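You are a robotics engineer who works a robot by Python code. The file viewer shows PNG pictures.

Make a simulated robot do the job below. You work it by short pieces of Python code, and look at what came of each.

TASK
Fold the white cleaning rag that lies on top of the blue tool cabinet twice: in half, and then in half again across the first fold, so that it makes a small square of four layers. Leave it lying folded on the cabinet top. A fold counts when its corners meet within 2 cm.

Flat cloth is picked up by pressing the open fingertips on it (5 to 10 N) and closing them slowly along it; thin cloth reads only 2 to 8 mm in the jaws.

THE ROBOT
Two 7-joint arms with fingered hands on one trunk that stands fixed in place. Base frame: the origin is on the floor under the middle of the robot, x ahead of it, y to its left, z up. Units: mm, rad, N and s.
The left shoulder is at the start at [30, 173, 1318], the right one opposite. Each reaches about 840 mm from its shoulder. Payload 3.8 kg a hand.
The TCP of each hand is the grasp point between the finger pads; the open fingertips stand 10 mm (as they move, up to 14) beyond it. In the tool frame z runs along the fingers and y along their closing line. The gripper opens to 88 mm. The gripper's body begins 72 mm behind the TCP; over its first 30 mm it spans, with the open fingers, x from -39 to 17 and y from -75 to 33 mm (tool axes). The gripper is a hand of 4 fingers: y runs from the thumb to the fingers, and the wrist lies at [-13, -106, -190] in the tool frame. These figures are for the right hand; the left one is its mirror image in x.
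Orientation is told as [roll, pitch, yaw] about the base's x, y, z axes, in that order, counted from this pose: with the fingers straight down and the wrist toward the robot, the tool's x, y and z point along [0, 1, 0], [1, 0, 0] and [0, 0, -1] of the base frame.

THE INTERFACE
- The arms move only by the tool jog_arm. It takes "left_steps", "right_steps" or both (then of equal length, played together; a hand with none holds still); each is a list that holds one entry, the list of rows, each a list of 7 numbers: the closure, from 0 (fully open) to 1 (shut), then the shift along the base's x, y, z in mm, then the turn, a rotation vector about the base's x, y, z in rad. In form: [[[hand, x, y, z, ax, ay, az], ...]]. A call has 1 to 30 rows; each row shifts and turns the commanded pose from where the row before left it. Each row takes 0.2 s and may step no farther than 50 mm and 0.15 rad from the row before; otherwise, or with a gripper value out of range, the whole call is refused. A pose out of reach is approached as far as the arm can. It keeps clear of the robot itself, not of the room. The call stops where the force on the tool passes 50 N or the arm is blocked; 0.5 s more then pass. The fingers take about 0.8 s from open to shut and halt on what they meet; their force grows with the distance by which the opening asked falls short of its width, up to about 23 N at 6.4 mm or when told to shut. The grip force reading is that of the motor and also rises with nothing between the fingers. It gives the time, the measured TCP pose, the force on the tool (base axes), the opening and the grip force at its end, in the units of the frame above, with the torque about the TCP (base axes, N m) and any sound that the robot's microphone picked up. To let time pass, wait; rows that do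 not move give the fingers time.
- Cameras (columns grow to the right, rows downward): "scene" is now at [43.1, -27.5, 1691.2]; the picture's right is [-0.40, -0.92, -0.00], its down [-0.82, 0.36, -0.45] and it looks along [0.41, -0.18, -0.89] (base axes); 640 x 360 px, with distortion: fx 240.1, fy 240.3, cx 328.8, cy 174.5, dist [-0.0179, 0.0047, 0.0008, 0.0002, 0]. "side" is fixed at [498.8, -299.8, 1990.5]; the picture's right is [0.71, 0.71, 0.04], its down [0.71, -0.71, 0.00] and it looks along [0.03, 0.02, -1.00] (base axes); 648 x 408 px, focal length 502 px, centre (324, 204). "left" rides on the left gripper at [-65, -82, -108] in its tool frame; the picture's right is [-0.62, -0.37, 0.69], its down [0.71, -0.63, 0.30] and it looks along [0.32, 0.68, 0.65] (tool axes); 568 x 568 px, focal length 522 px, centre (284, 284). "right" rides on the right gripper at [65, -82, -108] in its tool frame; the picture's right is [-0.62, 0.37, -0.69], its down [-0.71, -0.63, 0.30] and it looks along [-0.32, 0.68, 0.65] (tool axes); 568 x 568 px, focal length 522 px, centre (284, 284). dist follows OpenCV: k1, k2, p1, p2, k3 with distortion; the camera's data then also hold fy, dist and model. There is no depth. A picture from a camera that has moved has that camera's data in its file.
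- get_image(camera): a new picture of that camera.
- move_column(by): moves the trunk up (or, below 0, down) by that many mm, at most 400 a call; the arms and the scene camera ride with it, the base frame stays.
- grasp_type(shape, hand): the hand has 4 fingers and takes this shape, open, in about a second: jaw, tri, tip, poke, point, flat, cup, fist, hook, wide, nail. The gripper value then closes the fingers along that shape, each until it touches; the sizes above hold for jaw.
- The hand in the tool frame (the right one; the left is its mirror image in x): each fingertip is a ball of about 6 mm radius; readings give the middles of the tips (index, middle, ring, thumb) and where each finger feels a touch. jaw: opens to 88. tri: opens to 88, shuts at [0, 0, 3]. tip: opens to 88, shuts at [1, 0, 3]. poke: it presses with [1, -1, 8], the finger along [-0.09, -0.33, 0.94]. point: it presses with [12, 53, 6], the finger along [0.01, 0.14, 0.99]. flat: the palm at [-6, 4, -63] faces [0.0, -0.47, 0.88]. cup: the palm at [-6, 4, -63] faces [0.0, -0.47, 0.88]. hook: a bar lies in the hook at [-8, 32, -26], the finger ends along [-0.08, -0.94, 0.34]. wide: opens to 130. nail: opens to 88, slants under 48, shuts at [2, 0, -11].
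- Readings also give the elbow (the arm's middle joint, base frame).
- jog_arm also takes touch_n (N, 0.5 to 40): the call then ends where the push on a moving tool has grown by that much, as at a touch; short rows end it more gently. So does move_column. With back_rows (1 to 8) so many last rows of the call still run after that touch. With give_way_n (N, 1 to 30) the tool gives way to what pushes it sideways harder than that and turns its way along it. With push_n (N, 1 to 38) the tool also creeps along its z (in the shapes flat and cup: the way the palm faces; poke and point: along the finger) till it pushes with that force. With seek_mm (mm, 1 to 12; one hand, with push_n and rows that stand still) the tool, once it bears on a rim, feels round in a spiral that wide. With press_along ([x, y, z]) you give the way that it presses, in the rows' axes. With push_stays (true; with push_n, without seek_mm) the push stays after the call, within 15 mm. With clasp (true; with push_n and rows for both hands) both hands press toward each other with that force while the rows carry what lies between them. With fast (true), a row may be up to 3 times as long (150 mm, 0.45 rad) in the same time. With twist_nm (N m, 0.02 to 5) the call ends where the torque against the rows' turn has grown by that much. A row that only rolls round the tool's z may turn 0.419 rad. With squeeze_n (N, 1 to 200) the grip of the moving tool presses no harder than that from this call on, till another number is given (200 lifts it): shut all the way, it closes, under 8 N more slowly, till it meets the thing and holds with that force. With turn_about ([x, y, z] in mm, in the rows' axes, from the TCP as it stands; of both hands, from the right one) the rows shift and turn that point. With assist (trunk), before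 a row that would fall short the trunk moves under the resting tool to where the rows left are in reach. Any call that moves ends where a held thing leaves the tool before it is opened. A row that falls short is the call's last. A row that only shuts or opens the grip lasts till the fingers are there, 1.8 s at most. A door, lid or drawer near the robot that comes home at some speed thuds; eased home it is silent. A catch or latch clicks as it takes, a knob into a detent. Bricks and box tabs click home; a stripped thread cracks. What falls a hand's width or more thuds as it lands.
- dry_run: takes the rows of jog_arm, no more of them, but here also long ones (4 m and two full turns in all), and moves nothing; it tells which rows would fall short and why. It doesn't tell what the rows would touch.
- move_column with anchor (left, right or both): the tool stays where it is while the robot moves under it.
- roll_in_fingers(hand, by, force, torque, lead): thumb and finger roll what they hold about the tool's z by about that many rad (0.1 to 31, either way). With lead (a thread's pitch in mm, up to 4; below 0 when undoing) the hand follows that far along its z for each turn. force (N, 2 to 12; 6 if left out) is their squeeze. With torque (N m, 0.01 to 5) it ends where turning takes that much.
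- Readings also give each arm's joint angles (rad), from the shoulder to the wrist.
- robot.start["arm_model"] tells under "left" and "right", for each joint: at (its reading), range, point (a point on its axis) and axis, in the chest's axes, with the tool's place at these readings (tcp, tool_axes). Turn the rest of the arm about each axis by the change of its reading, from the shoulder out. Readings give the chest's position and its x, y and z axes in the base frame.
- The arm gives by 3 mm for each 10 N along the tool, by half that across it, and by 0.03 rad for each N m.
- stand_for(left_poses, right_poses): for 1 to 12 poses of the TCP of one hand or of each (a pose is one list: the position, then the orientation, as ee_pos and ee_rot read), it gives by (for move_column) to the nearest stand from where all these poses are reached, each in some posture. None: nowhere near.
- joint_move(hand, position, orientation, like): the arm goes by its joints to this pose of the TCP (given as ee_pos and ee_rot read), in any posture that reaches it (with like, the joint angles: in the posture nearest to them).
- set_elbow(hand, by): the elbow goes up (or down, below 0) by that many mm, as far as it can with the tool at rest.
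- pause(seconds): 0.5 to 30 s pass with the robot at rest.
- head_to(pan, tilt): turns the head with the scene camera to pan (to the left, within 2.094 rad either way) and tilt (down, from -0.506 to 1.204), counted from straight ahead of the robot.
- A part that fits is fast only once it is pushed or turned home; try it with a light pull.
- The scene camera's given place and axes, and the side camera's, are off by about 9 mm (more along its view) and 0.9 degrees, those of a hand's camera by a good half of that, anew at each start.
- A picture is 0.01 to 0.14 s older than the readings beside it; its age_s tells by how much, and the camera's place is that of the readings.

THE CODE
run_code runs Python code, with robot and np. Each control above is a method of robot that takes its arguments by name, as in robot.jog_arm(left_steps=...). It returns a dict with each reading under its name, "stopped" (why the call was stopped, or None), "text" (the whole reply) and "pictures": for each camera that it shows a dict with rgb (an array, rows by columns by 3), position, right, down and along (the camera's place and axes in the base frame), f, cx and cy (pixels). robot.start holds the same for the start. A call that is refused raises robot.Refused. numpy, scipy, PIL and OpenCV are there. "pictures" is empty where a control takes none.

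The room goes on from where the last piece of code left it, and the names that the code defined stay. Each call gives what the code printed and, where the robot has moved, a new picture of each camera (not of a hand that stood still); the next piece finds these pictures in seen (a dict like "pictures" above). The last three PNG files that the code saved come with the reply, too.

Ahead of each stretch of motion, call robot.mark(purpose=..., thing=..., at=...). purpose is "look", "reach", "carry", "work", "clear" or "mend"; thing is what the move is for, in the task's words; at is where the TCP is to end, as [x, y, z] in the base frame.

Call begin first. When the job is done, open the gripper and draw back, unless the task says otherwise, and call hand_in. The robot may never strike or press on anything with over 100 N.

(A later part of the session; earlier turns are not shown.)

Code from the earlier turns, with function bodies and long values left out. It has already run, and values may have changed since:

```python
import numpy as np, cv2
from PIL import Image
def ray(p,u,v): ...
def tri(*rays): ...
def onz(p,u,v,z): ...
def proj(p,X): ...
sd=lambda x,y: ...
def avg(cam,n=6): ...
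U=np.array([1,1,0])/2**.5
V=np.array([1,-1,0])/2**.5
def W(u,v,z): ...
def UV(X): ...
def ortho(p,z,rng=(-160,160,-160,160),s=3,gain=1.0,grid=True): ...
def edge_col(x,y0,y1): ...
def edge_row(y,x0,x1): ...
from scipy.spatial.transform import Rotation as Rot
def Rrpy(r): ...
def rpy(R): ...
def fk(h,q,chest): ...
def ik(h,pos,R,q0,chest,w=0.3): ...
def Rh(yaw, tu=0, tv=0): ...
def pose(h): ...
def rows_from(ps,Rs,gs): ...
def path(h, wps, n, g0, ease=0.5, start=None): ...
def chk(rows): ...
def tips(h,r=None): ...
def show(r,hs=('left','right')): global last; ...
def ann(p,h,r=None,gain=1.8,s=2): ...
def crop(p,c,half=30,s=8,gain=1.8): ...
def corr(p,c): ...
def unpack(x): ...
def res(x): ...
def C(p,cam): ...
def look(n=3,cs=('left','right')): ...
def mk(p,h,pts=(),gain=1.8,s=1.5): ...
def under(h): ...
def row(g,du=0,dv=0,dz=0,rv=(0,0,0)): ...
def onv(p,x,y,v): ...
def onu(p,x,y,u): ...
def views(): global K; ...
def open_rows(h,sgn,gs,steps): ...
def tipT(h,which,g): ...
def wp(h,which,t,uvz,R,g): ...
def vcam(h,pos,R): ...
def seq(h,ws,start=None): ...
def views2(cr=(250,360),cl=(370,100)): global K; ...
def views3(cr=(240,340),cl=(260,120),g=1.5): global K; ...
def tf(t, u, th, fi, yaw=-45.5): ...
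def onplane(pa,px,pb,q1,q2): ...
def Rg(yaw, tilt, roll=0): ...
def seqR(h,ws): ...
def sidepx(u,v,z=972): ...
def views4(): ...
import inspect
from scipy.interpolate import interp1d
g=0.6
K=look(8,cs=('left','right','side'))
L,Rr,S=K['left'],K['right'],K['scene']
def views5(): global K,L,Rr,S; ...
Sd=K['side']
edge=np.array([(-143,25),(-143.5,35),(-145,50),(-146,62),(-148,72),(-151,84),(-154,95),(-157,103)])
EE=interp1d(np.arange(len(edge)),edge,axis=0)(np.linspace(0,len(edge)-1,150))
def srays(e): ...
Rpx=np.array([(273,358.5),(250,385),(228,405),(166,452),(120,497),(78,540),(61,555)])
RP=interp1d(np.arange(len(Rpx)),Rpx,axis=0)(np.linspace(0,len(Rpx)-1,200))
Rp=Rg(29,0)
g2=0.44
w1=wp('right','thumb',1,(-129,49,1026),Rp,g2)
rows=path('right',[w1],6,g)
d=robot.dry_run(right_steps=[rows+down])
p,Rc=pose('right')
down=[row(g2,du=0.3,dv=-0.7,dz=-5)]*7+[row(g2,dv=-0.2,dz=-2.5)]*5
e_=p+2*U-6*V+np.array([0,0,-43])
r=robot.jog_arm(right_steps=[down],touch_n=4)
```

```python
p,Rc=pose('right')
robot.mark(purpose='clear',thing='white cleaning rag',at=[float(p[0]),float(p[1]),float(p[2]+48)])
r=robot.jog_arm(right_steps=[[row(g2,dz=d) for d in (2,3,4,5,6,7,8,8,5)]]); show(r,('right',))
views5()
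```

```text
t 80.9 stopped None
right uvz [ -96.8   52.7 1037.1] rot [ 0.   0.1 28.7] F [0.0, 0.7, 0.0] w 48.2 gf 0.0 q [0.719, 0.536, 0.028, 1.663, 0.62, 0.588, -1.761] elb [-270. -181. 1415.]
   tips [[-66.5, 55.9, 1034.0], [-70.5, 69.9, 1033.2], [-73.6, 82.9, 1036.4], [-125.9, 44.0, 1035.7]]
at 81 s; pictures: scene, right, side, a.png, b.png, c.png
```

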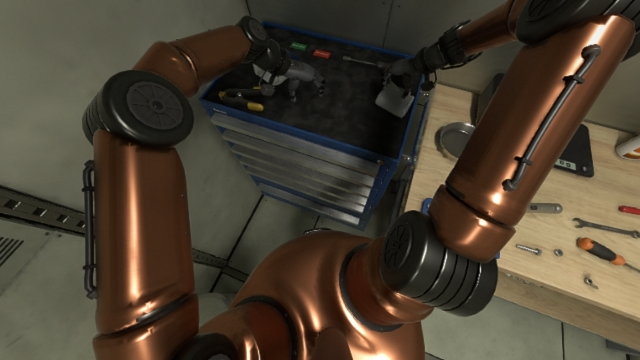

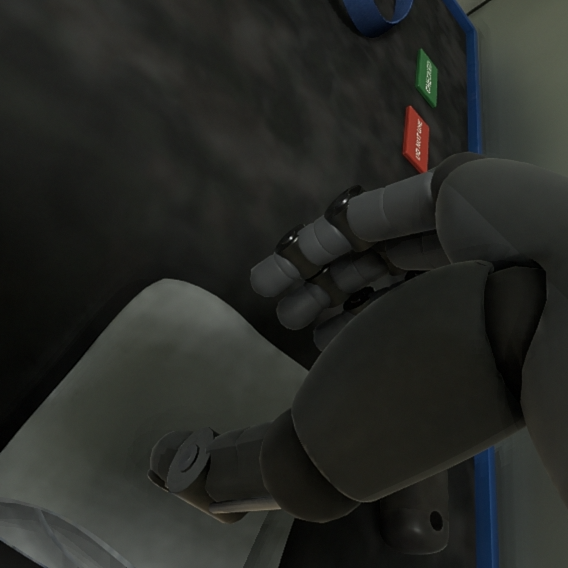

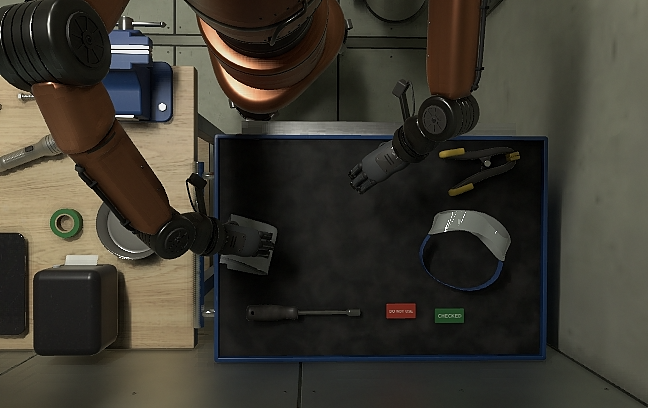

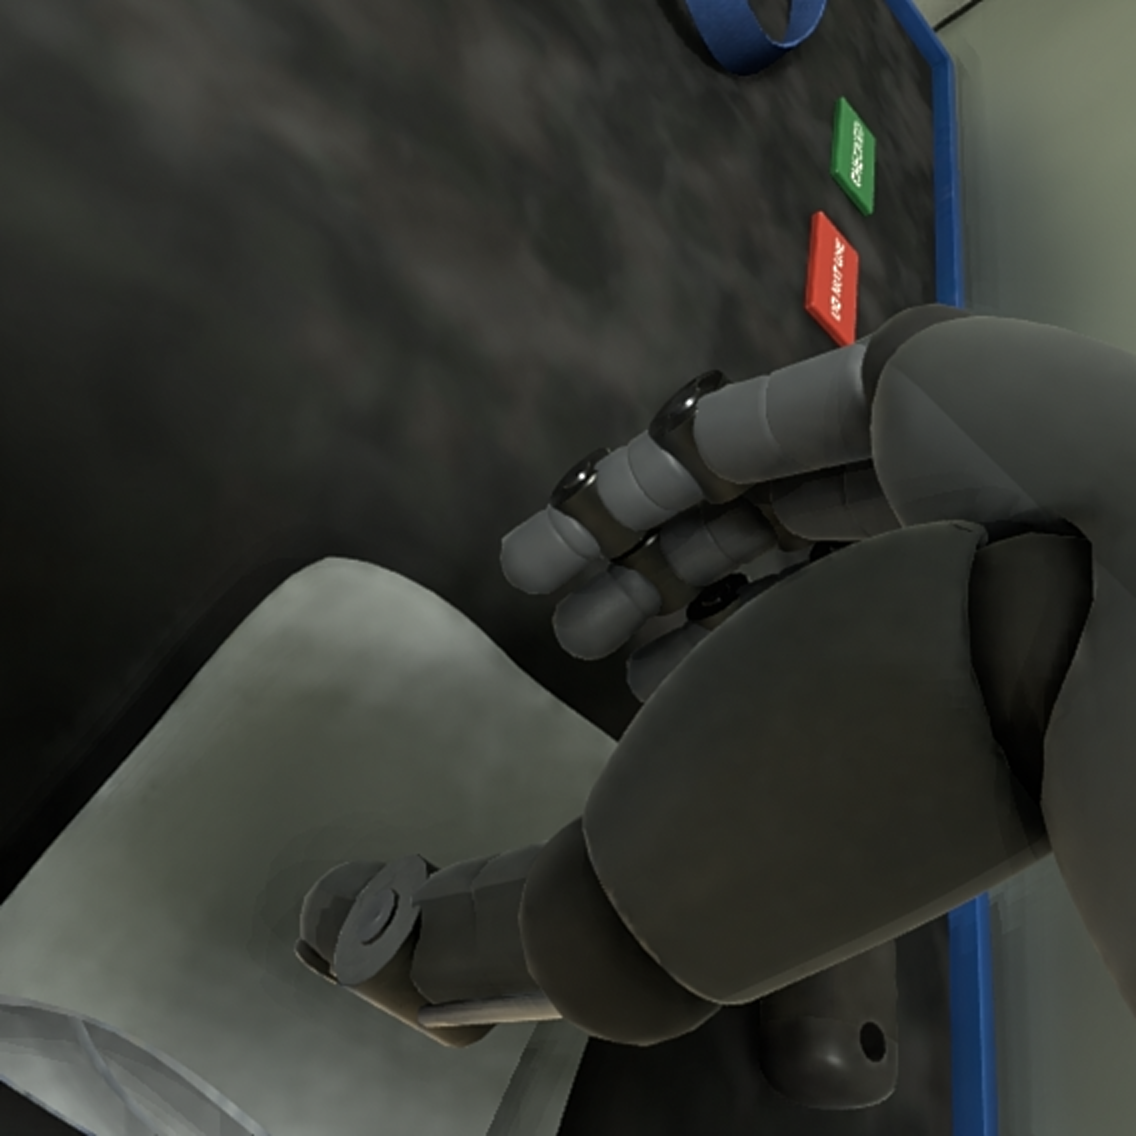

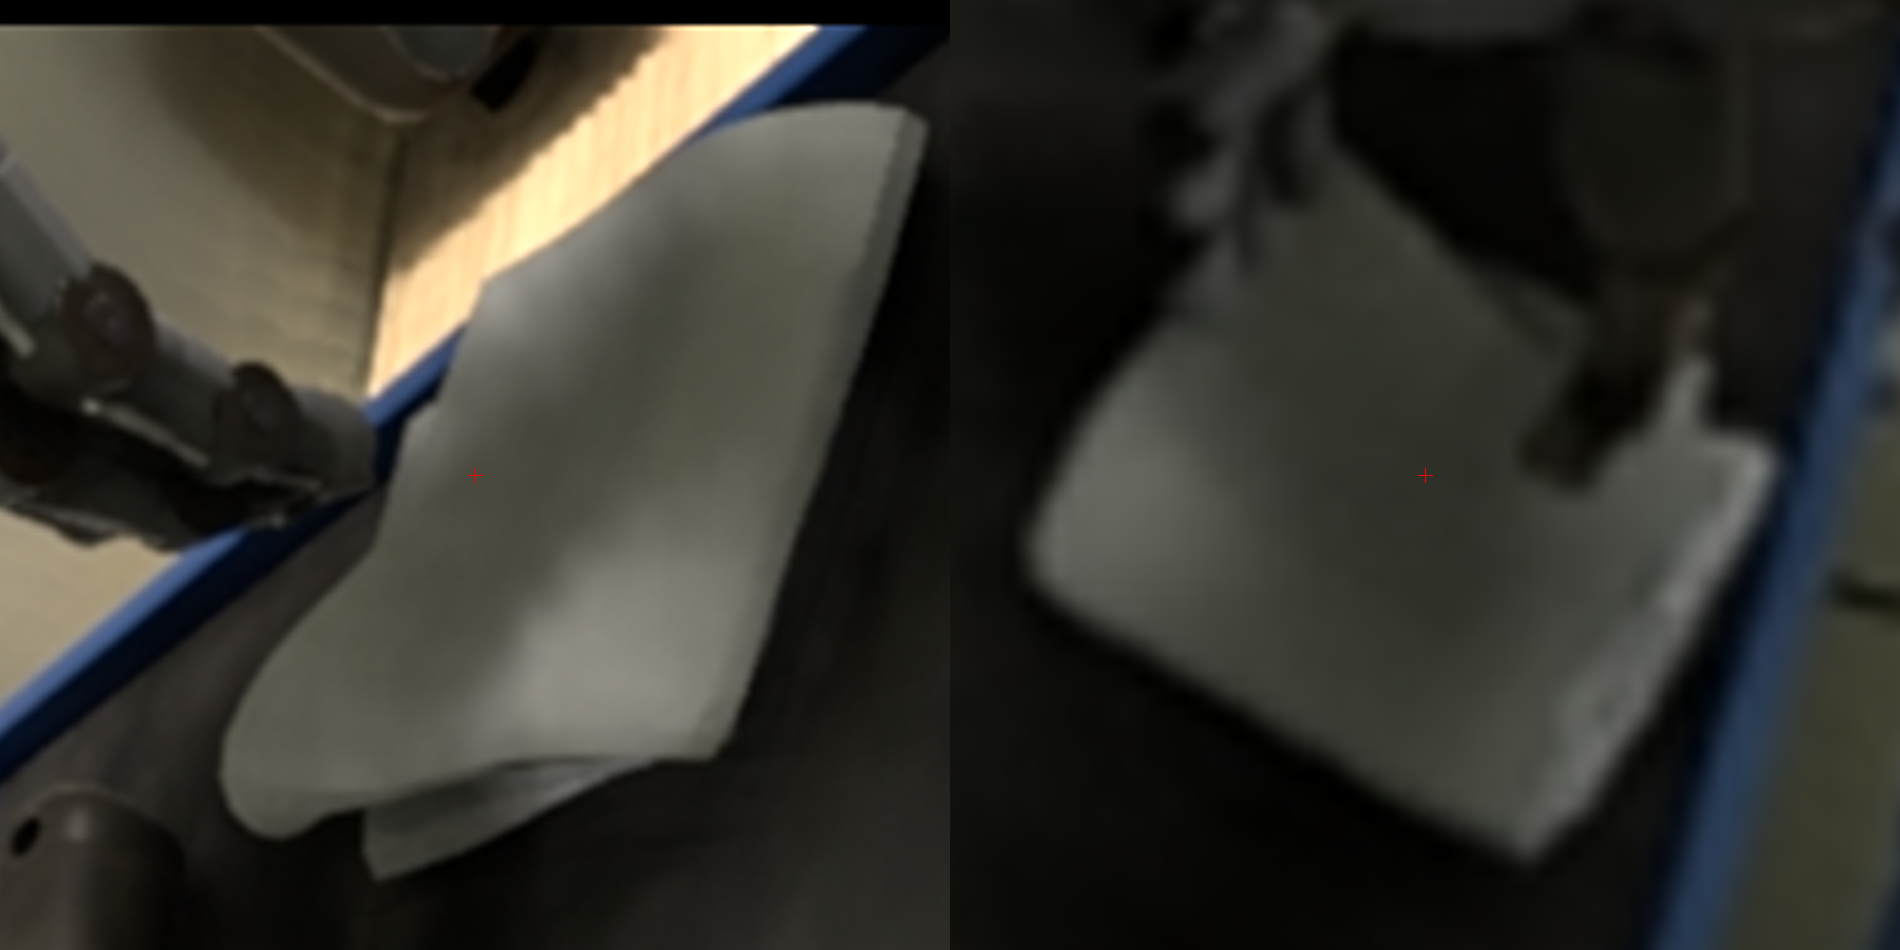

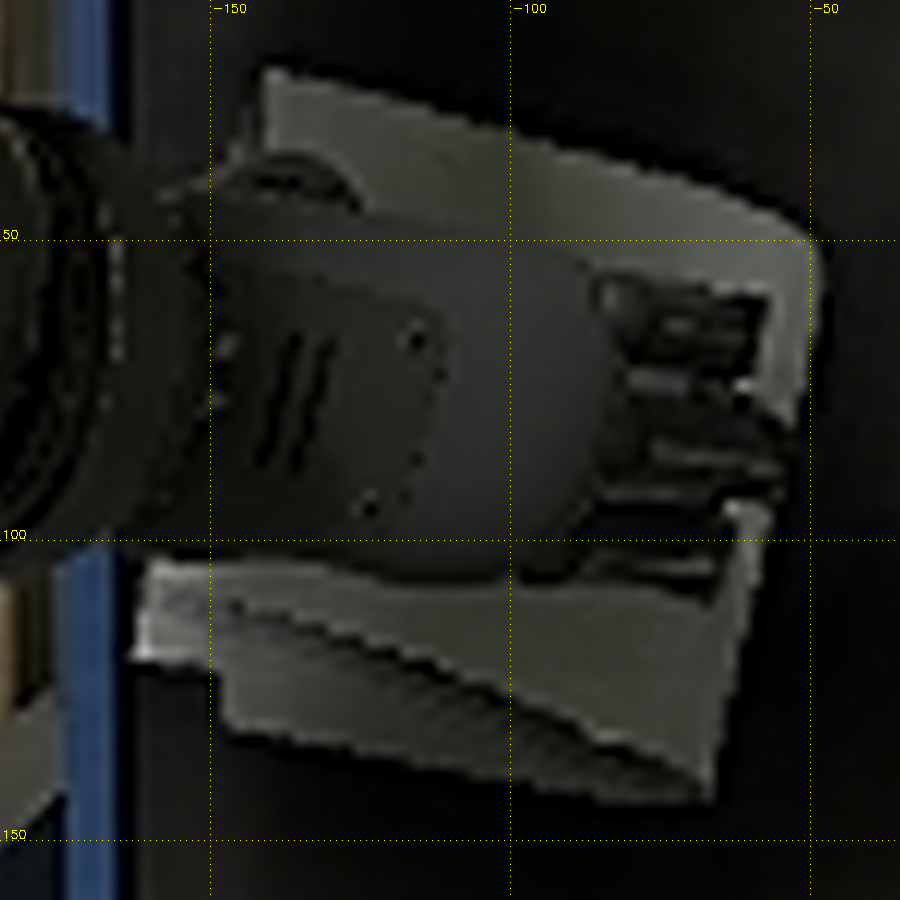

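```python
K=look(12,cs=('left','right','side')); K['scene']=avg('scene',12)
L,Rr,S,Sd=K['left'],K['right'],K['scene'],K['side']
def sr(u,v,z=975):
    o=Sd['position']; d=W(u,v,z)-o; return o,d/np.linalg.norm(d)
for n,q,e in (('A',(236.5,52.3),(-156,106)),('B',(221.3,79.3),(-147,130)),('UF',(186,156),(-66,141)),('UF2',(196,163),(-66,143)),('crease',(325.5,19),(-141,21))):
    X,err=tri(ray(L,*q),sr(*e)); print(n,UV(X).round(1),err)
print('LF',UV(onz(L,216,171,966.5)).round(1))
Image.fromarray(crop(L,(240,70),45,12,2.0)).save('a.png')
Image.fromarray(ortho(Sd,975,rng=(-175,-55,90,160),s=10,gain=1.8)).save('b.png')
Image.fromarray(np.vstack([crop(Rr,(80,510),80,7,2.2)[:970], crop(Rr,(270,510),80,7,2.2)[500:970]])).save('c.png')
```

```text
A [-154.9  104.4  984.2] [0.6, 0.6]
B [-146.4  129.3  979.4] [0.1, 0.1]
UF [-65.1 137.4 995.4] [0.9, 0.9]
UF2 [-66.1 141.1 983.9] [1.0, 1.0]
crease [-142.2   21.1  967.8] [0.1, 0.1]
LF [-67.  137.4 966.5]
at 81 s; pictures: a.png, b.png, c.png
```

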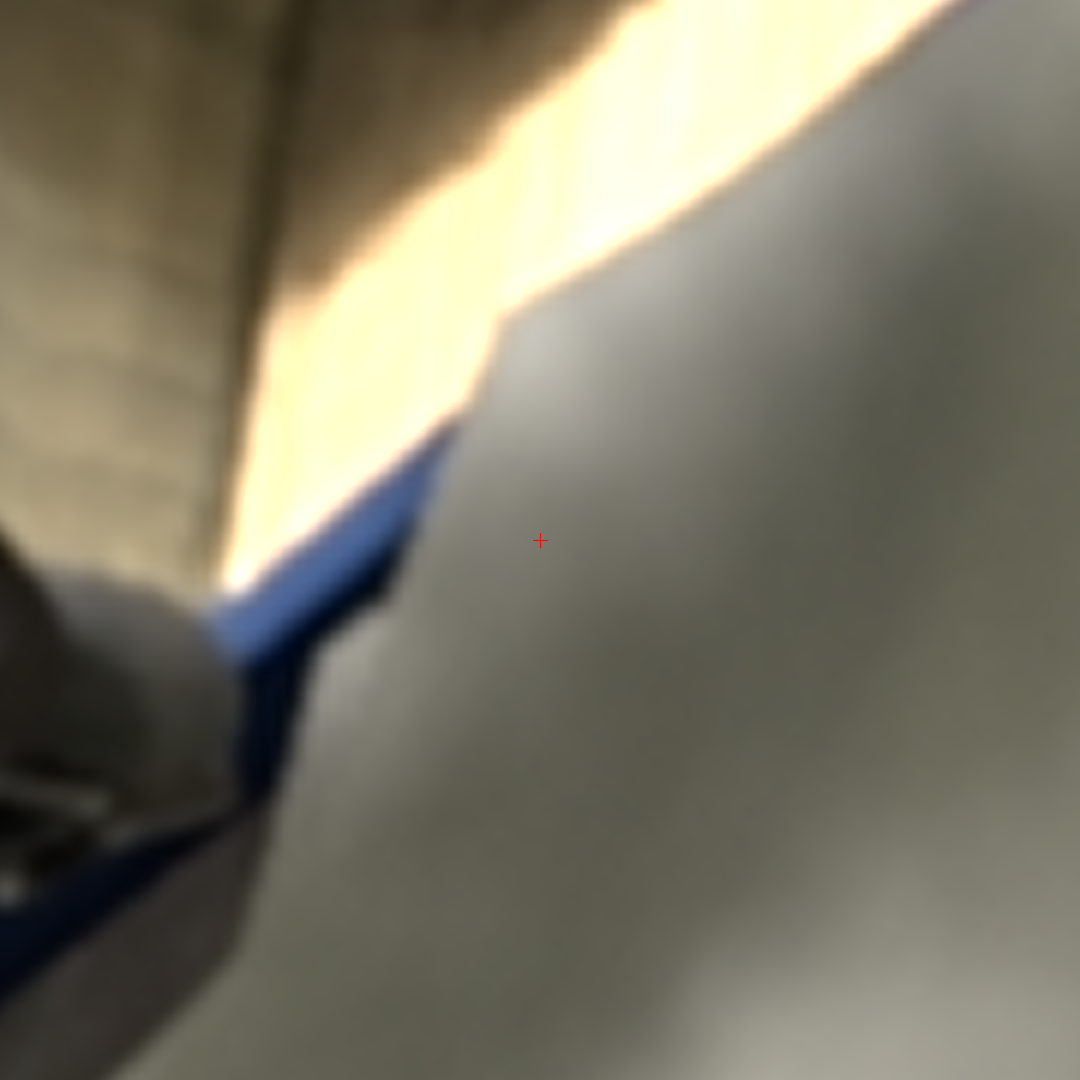

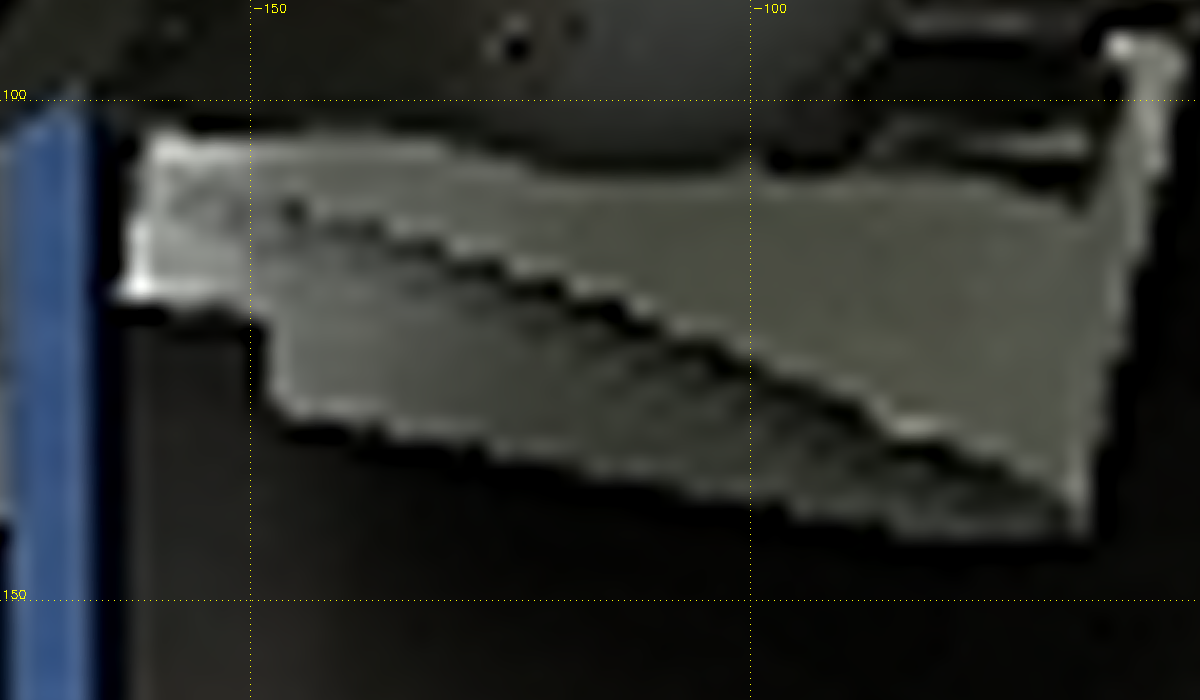

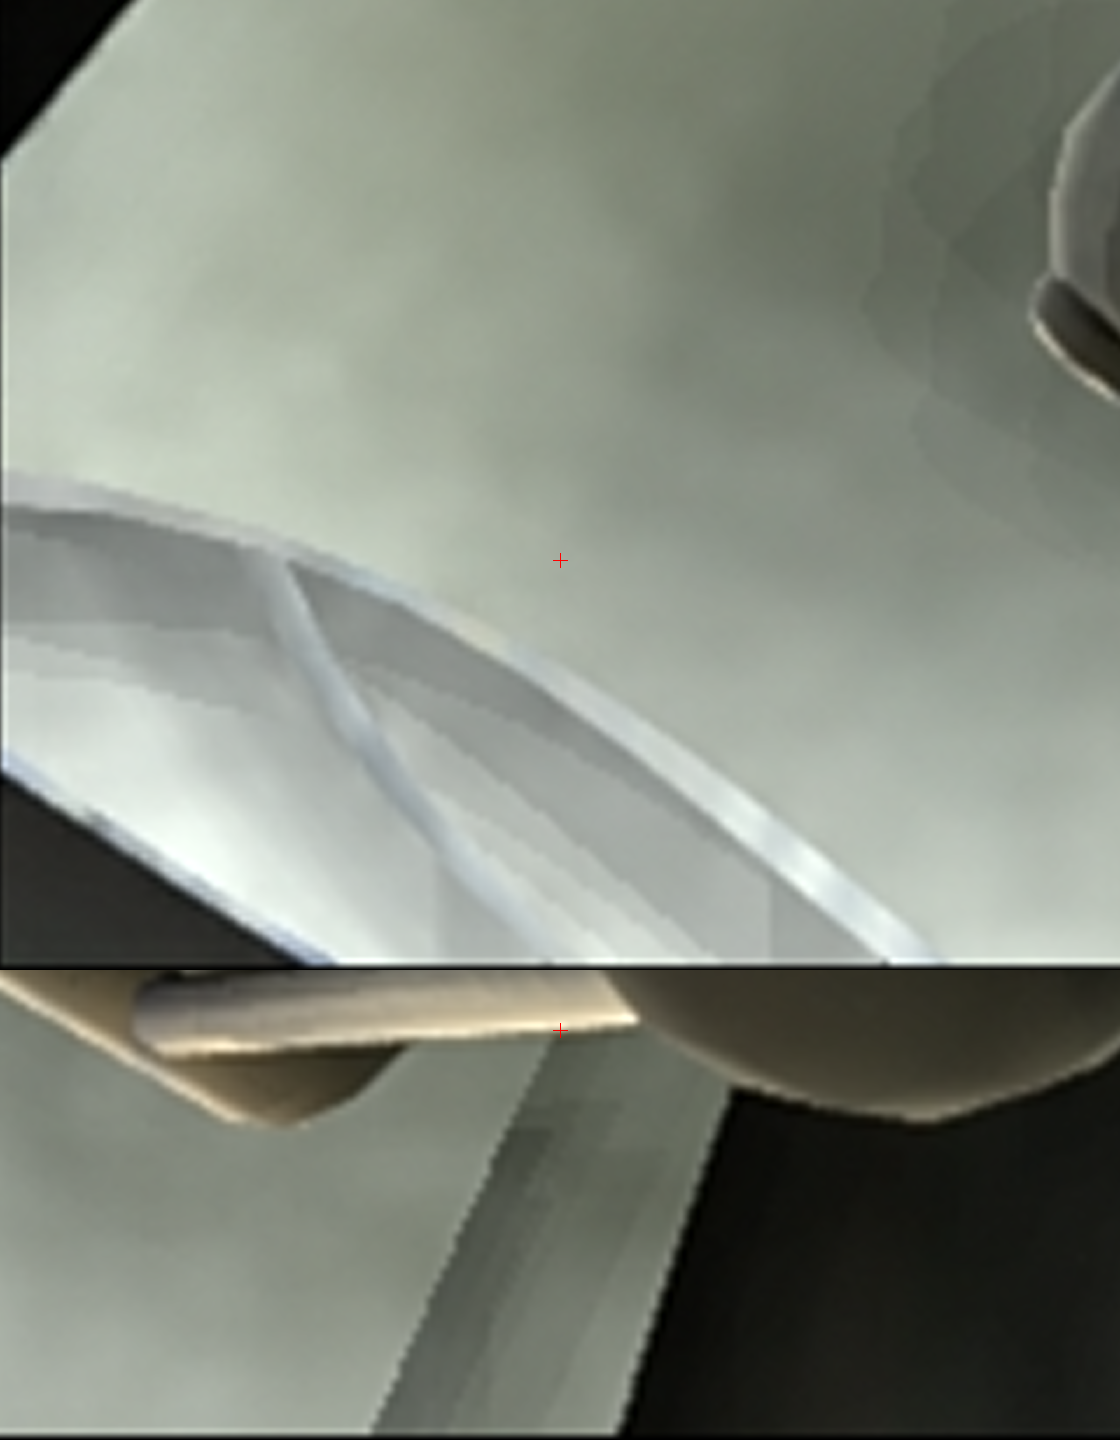

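```python
def curve(px,n=200): 
    px=np.array(px,float); return interp1d(np.arange(len(px)),px,axis=0)(np.linspace(0,len(px)-1,n))
RPx=curve(np.array([(0,485),(130,500),(270,545),(420,610),(560,690),(700,785),(820,870),(920,958)])/7+np.array([0,430]))
Ls=np.array([(925,125),(900,108),(860,101),(800,104),(740,118),(680,150),(620,195),(560,238),(520,262),(485,285)])/5+np.array([140,-5])
for q in Ls:
    best=min((sum(tri(ray(L,*q),ray(Rr,*x))[1]),i) for i,x in enumerate(RPx))
    X,e=tri(ray(L,*q),ray(Rr,*RPx[best[1]])); print(q.round(1),UV(X).round(1),e, UV(onplane(L,*q,W(-142,21,970),np.cross(W(-155,104,970)-W(-142,21,970),[0,0,1]))).round(1) if True else '')
for q in np.array([(0,770),(160,860),(320,962)])/7+np.array([0,430]): print('bottom edge',UV(onz(Rr,*q,967)).round(1))
for q in np.array([(265,560),(330,690),(440,850),(550,962)])/7+np.array([0,430]): print('inner edge',[UV(onz(Rr,*q,z)).round(1).tolist() for z in (970,978,986)])
print(UV(Rr['position']))
```

```text
Traceback (most recent call last):
  File "code69", line 7, in <module>
    X,e=tri(ray(L,*q),ray(Rr,*RPx[best[1]])); print(q.round(1),UV(X).round(1),e, UV(onplane(L,*q,W(-142,21,970),np.cross(W(-155,104,970)-W(-142,21,970),[0,0,1]))).round(1) if True else '')
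                                                                                    ~~~~~~~^^^^^^^^^^^^^^^^^^^^^^^^^^^^^^^^^^^^^^^^^^^^^^^^^^^^^^^^^^^^^^^^^^^^^^
  File "code41", line 3, in onplane
    o,d=ray(pa,*px); o2,d1=ray(pb,*q1); _,d2=ray(pb,*q2); n=np.cross(d1,d2)
        ~~~^^^^^^^^
TypeError: Value after * must be an iterable, not numpy.float64
at 81 s; pictures: none, as the robot has not moved
```

```python
def vplane(p,q,a,b):
    o,d=ray(p,*q); A_=W(*a,970); n=np.cross(W(*b,970)-A_,[0,0,1]); return o+d*((A_-o)@n)/(d@n)
for q in Ls:
    best=min((sum(tri(ray(L,*q),ray(Rr,*x))[1]),i) for i,x in enumerate(RPx))
    X,e=tri(ray(L,*q),ray(Rr,*RPx[best[1]])); print(q.round(1),UV(X).round(1),e, UV(vplane(L,q,(-141,21),(-155,104))).round(1))
for q in np.array([(0,770),(160,860),(320,962)])/7+np.array([0,430]): print('bottom edge',UV(onz(Rr,*q,967)).round(1))
for q in np.array([(265,560),(330,690),(440,850),(550,962)])/7+np.array([0,430]): print('inner edge',[UV(onz(Rr,*q,z)).round(1).tolist() for z in (970,978,986)])
print(UV(Rr['position']))
```

```text
[325.  20.] [-140.6   26.6  968.7] [5.1, 5.1] [-141.    21.   968.2]
[320.   16.6] [-140.7   26.2  973.1] [4.2, 4.2] [-141.1   21.7  972.6]
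[312.   15.2] [-140.2   26.8  977.8] [2.1, 2.1] [-141.7   25.4  976.8]
[300.   15.8] [-139.4   30.3  983.6] [0.0, 0.0] [-143.    32.8  981.4]
[288.   18.6] [-139.9   38.5  987.4] [0.0, 0.0] [-144.5   41.8  984.7]
[276.  25.] [-141.8   50.3  988.3] [0.0, 0.0] [-146.5   53.8  985.6]
[264.  34.] [-145.7   66.   986.6] [0.0, 0.0] [-149.    68.6  984.8]
[252.   42.6] [-145.    73.5  986.8] [4.3, 4.3] [-151.6   83.8  984.2]
[244.   47.4] [-143.4   76.1  988.2] [7.8, 7.8] [-153.3   93.7  984.4]
[237.  52.] [-142.    78.9  989.1] [10.9, 10.9] [-154.8  103.   984.4]
bottom edge [-148.    36.8  967. ]
bottom edge [-149.6   44.5  967. ]
bottom edge [-151.7   52.6  967. ]
inner edge [[-138.3, 42.5, 970.0], [-139.1, 39.6, 978.0], [-140.0, 36.8, 986.0]]
inner edge [[-142.2, 47.3, 970.0], [-142.9, 44.2, 978.0], [-143.5, 41.1, 986.0]]
inner edge [[-146.8, 54.5, 970.0], [-147.2, 51.1, 978.0], [-147.6, 47.7, 986.0]]
inner edge [[-149.7, 61.1, 970.0], [-150.0, 57.4, 978.0], [-150.3, 53.7, 986.0]]
[-155.95333736  -18.83817012 1142.09853152]
at 81 s; pictures: none, as the robot has not moved
```

```python
Image.fromarray(crop(L,(232,140),55,10,2.6)).save('a.png')
Image.fromarray(ortho(Sd,985,rng=(-110,-35,30,155),s=8,gain=1.8)).save('b.png')
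for q in [(186,156),(196,163),(205,159),(213,156),(226,151.5),(240,147),(265,147),(283,146)]:
    print(q,UV(vplane(L,q,(-65.5,140),(-48.5,62))).round(1))
for q in [(216,171),(235,164),(255,154)]: print('low',UV(onz(L,*q,967)).round(1))
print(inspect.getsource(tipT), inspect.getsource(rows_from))
```

```text
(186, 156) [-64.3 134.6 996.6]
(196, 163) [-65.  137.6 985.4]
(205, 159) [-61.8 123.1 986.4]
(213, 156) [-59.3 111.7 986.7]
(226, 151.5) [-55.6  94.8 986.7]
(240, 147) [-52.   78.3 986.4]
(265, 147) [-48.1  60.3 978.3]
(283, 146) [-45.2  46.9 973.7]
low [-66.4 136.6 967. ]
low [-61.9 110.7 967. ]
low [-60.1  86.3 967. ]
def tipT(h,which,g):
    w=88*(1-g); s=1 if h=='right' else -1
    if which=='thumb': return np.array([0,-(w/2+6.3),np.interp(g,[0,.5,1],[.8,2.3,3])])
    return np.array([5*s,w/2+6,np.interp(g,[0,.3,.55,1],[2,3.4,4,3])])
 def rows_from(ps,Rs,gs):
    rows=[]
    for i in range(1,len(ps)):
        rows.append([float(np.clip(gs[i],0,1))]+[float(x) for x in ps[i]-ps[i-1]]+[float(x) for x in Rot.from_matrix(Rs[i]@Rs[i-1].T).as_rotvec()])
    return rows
at 81 s; pictures: a.png, b.png
```

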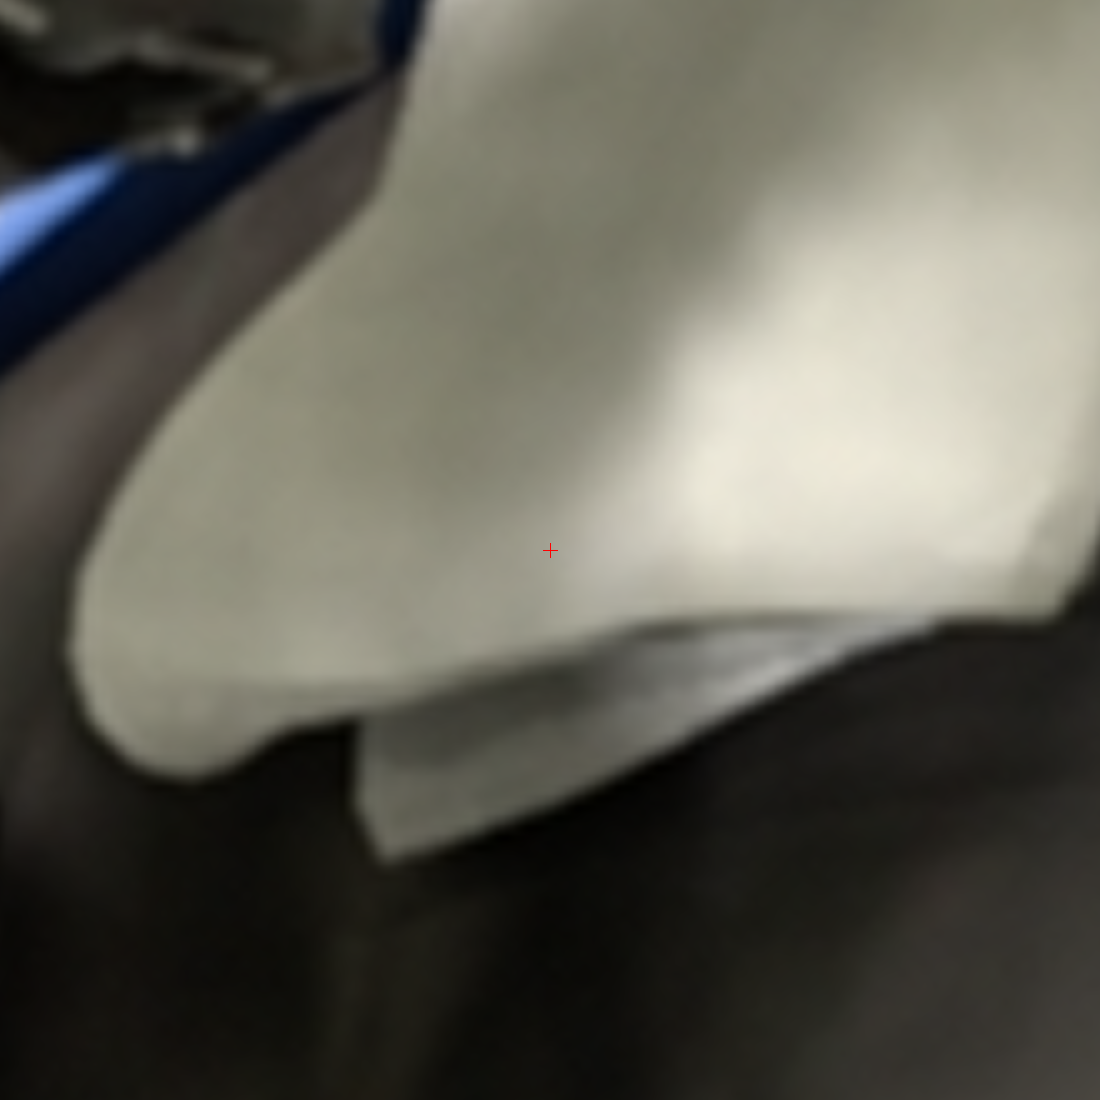

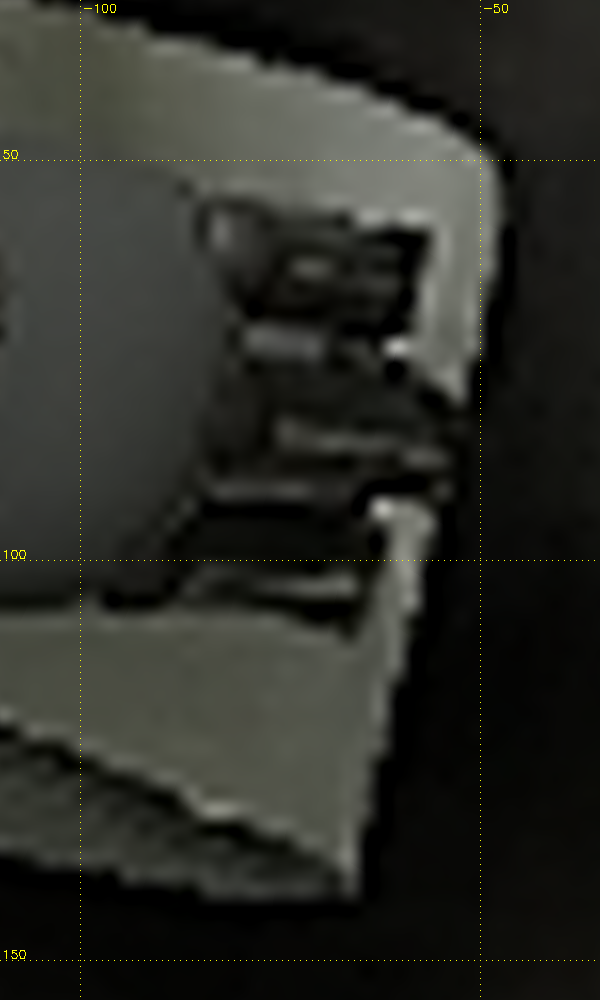

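```python
RG=Rg(34,45)
w_=[wp('right','index',.42,(-42,105,1016),Rg(32,25),.48),wp('right','index',.75,(-40,120,988),Rg(34,41),.52),wp('right','index',1,(-50,120,980),RG,.56)]
rr=path('right',w_,13,g2,ease=.35)
print(chk(rr))
st=(w_[-1][1],RG)
r2=path('right',[wp('right','index',1,(-69,116.5,980),RG,.74)],5,.56,ease=0,start=st)
p,Rc=pose('right')
for r_ in rr+r2:
    p=p+np.array(r_[1:4]); Rc=Rot.from_rotvec(r_[4:]).as_matrix()@Rc
    print(round(r_[0],2),[UV(p+Rc@tipT('right',n,r_[0])).round(0).tolist() for n in('index','thumb')])
d=robot.dry_run(right_steps=[rr+r2])['text']; print(d)
if d.startswith('every row'):
    robot.mark(purpose='mend',thing='white cleaning rag',at=[float(x) for x in w_[-1][1]])
    r=robot.jog_arm(right_steps=[rr]); show(r,('right',)); views5()
```

```text
(np.float64(11.7), np.float64(0.091))
0.45 [[-61.0, 65.0, 1031.0], [-121.0, 53.0, 1037.0]]
0.45 [[-56.0, 74.0, 1029.0], [-115.0, 63.0, 1038.0]]
0.46 [[-51.0, 84.0, 1026.0], [-109.0, 74.0, 1040.0]]
0.47 [[-47.0, 93.0, 1023.0], [-103.0, 84.0, 1041.0]]
0.47 [[-43.0, 101.0, 1019.0], [-97.0, 93.0, 1042.0]]
0.48 [[-41.0, 107.0, 1014.0], [-92.0, 101.0, 1042.0]]
0.5 [[-39.0, 113.0, 1007.0], [-87.0, 108.0, 1037.0]]
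0.51 [[-38.0, 117.0, 997.0], [-83.0, 113.0, 1031.0]]
0.52 [[-39.0, 120.0, 990.0], [-81.0, 117.0, 1026.0]]
0.53 [[-42.0, 121.0, 986.0], [-81.0, 118.0, 1023.0]]
0.54 [[-44.0, 121.0, 983.0], [-82.0, 119.0, 1020.0]]
0.55 [[-47.0, 121.0, 981.0], [-83.0, 119.0, 1018.0]]
0.56 [[-50.0, 120.0, 980.0], [-85.0, 118.0, 1017.0]]
0.6 [[-54.0, 119.0, 980.0], [-87.0, 118.0, 1015.0]]
0.63 [[-58.0, 119.0, 980.0], [-89.0, 118.0, 1013.0]]
0.67 [[-61.0, 118.0, 980.0], [-90.0, 117.0, 1010.0]]
0.7 [[-65.0, 117.0, 980.0], [-92.0, 117.0, 1008.0]]
0.74 [[-69.0, 116.0, 980.0], [-94.0, 117.0, 1006.0]]
every row is in reach
right fingertips at the last pose, as now bent (base frame): [[537.0, -446.0, 971.0], [544.0, -458.0, 970.0], [555.0, -468.0, 972.0], [504.0, -474.0, 1015.0]]
t 83.7 stopped None
right uvz [ -66.5  120.8 1000.1] rot [ 0.1 44.9 34.1] F [0.3, 0.4, -0.5] w 39.5 gf 0.1 q [0.295, 1.22, -0.482, 0.527, 0.016, 1.351, -1.028] elb [-110. -134. 1257.]
   tips [[-49.1, 118.9, 979.1], [-52.5, 132.7, 979.3], [-53.2, 146.6, 981.9], [-87.0, 117.2, 1015.4]]
at 84 s; pictures: scene, right, side, a.png, b.png, c.png
```

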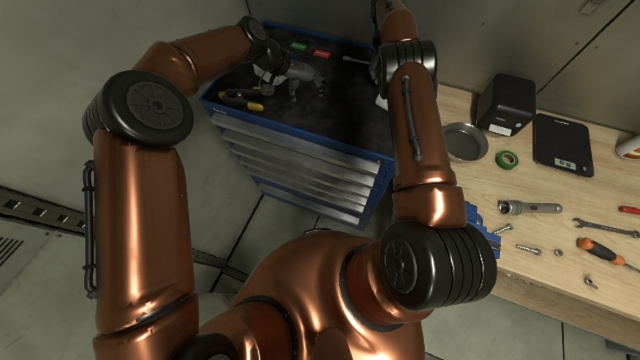

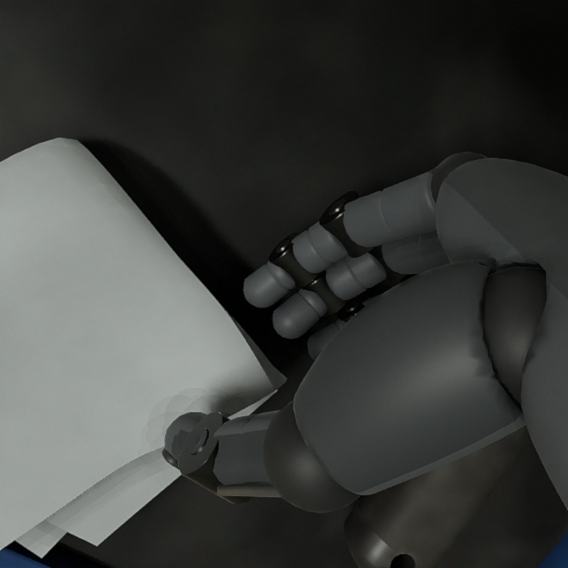

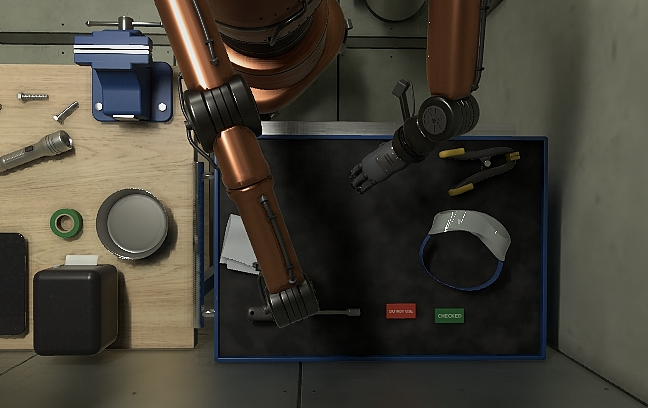

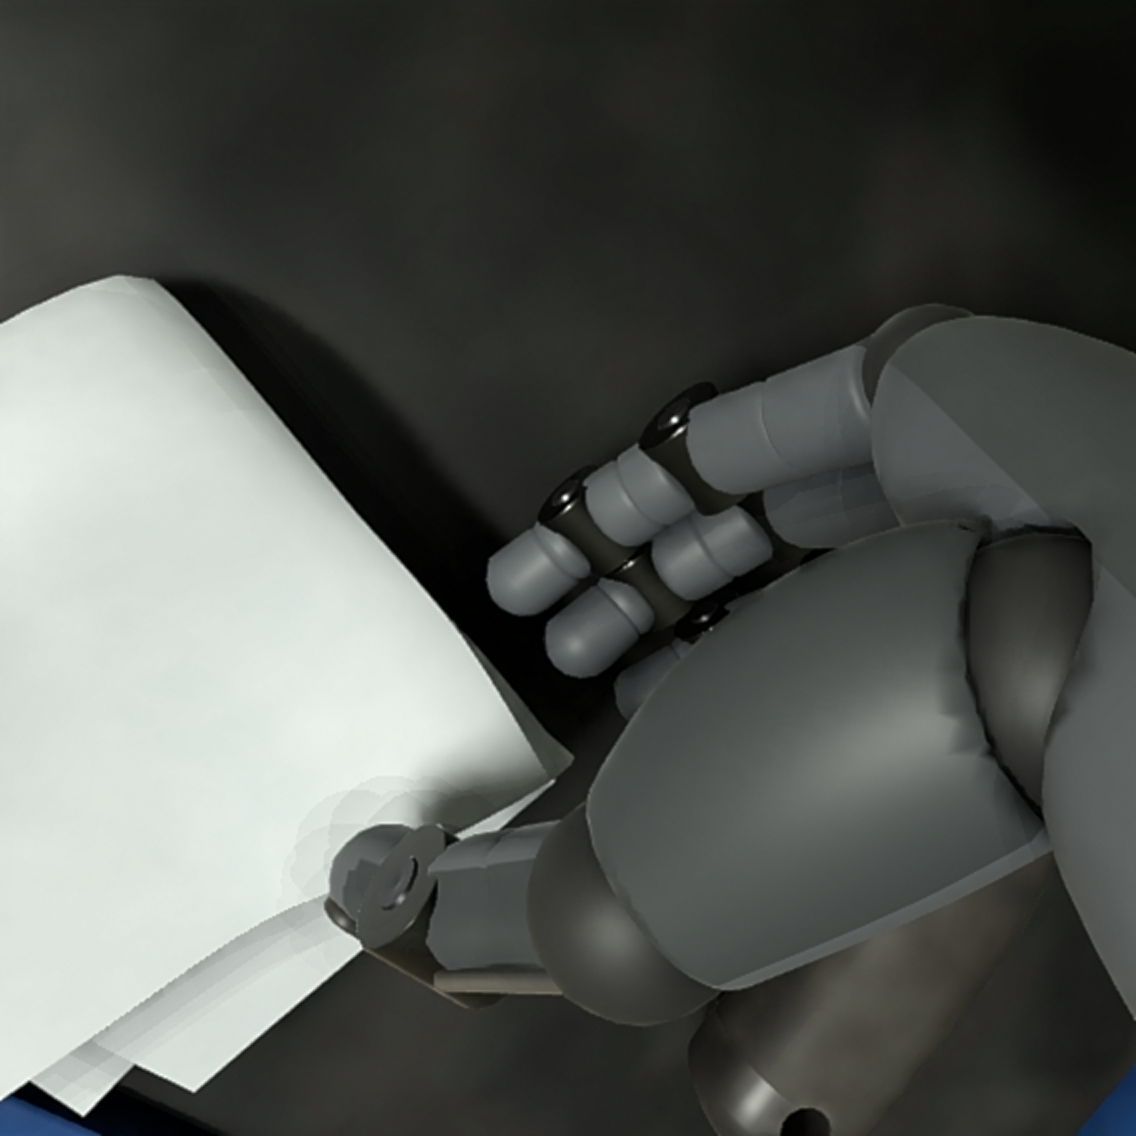

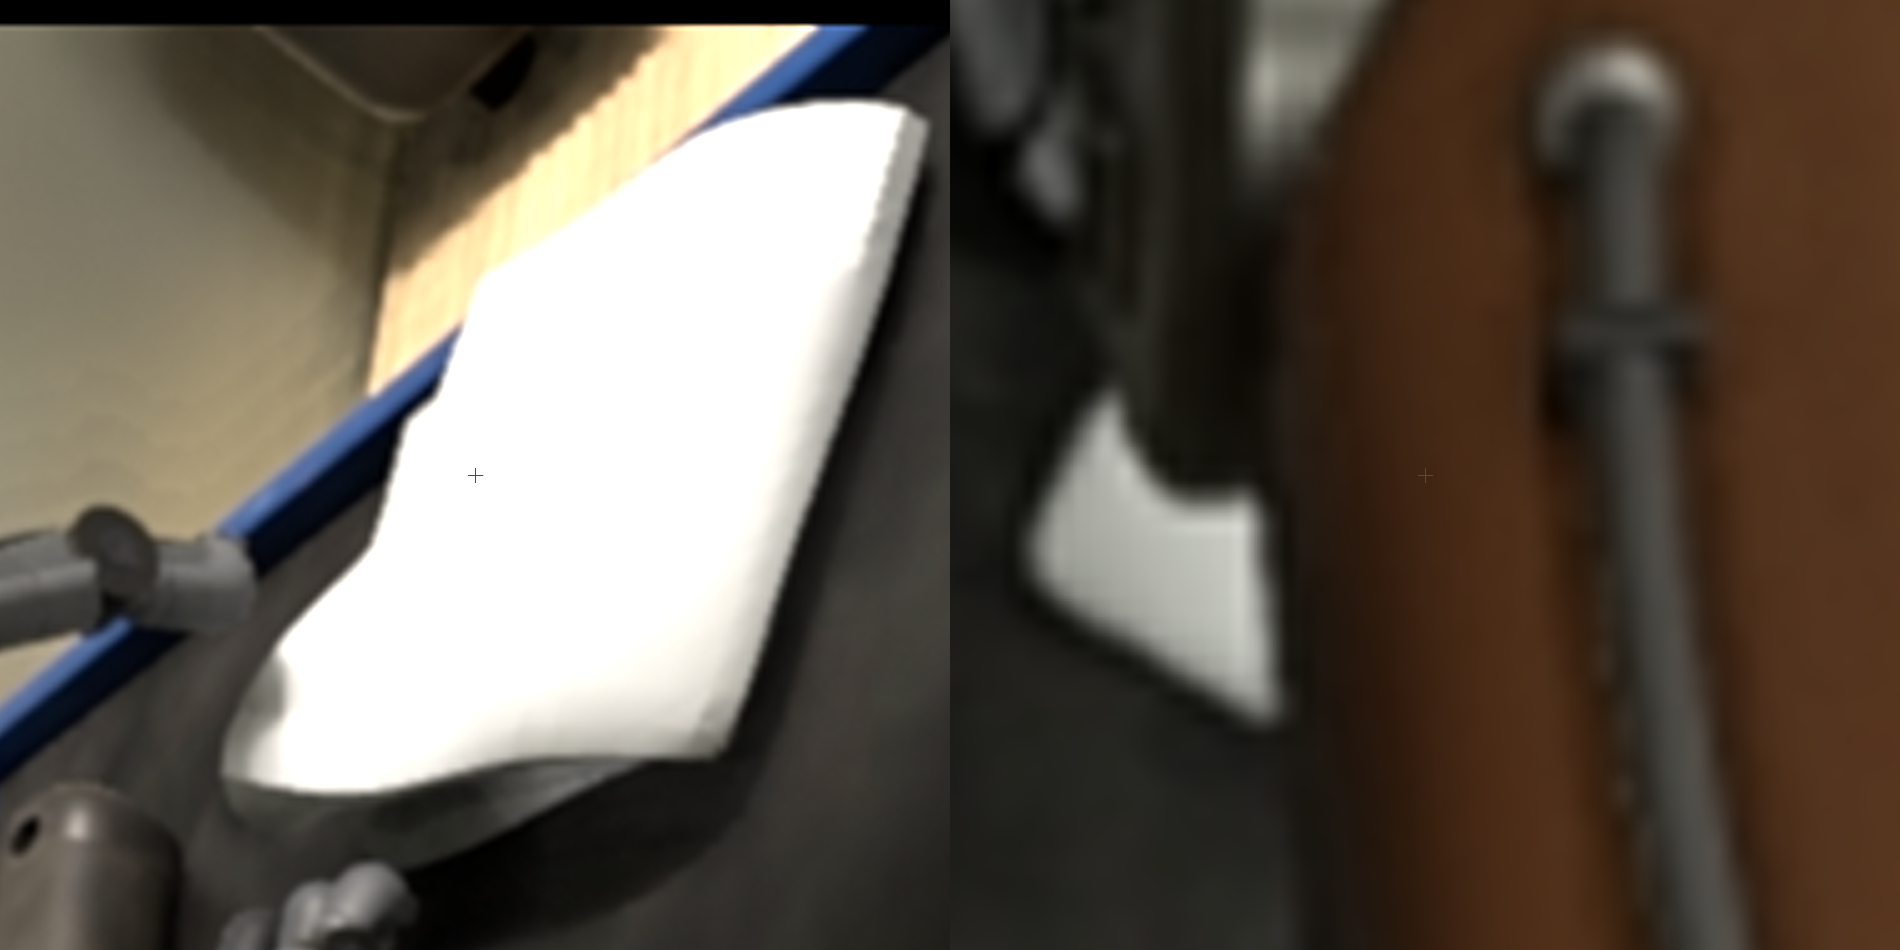

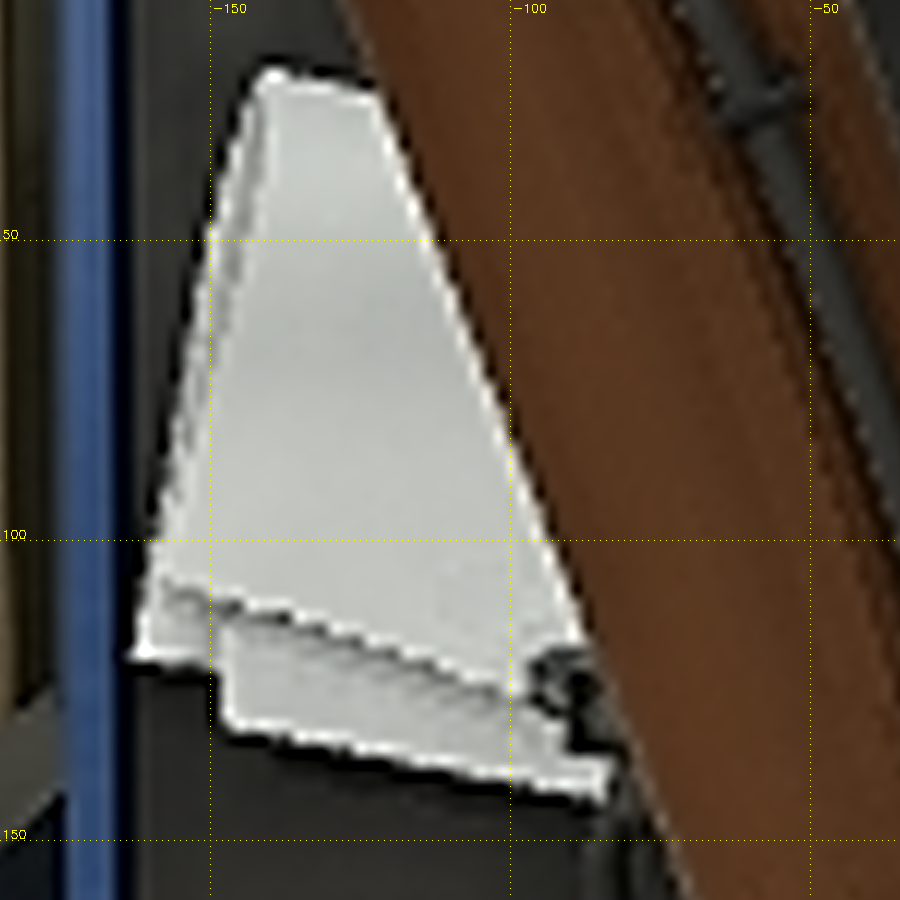

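```python
print('LF in R',proj(Rr,W(-66.4,136.6,967))*2)
X,e=tri(ray(L,184.6,149.6),ray(Rr,277.5,390)); print('top',UV(X).round(1),e)
X,e=tri(ray(L,196,163),ray(Rr,286.5,380)); print('loop',UV(X).round(1),e)
X,e=tri(ray(L,216,171),ray(Rr,286.5,380)); print('LF?',UV(X).round(1),e)
X,e=tri(ray(L,221.3,79.3),ray(Rr,97,546)); print('B',UV(X).round(1),e)
print('CD',UV(onz(Rr,42.5,557.5,968)).round(1))
RPx=curve(np.array([(130,276),(160,285),(250,385),(350,497),(460,625),(510,705),(555,780)])/2)
for q in np.array([(225,772),(290,790),(360,792),(440,775),(520,758),(620,758),(720,752)])/5+np.array([140,-5]):
    best=min((sum(tri(ray(L,*q),ray(Rr,*x))[1]),i) for i,x in enumerate(RPx))
    X,e=tri(ray(L,*q),ray(Rr,*RPx[best[1]])); print(q.round(1),UV(X).round(1),e)
Image.fromarray(crop(Rr,(255,385),50,11,1.5)).save('a.png')
Image.fromarray(crop(Rr,(70,510),60,9,1.15)).save('b.png')
Image.fromarray(crop(L,(222,150),50,11,2.2)).save('c.png')
```

```text
LF in R [526.11468469 688.90300396]
top [-69.4 136.  998.2] [0.6, 0.6]
loop [-68.9 143.9 982.2] [0.5, 0.5]
LF? [-75.8 154.1 957.7] [2.7, 2.7]
B [-148.4  131.   978.4] [0.0, 0.0]
CD [-168.   122.2  968. ]
[185.  149.4] [ -66.4  130.5 1000.5] [0.0, 0.0]
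[198. 153.] [-63.6 122.9 993.3] [0.0, 0.0]
[212.  153.4] [-59.3 109.4 989.3] [0.0, 0.0]
[228. 150.] [-55.4  91.8 987.1] [0.0, 0.0]
[244.  146.6] [-52.2  75.8 984.8] [0.0, 0.0]
[264.  146.6] [-50.1  62.7 977.4] [0.0, 0.0]
[284.  145.4] [-50.7  51.8 968.9] [0.0, 0.0]
at 84 s; pictures: a.png, b.png, c.png
```

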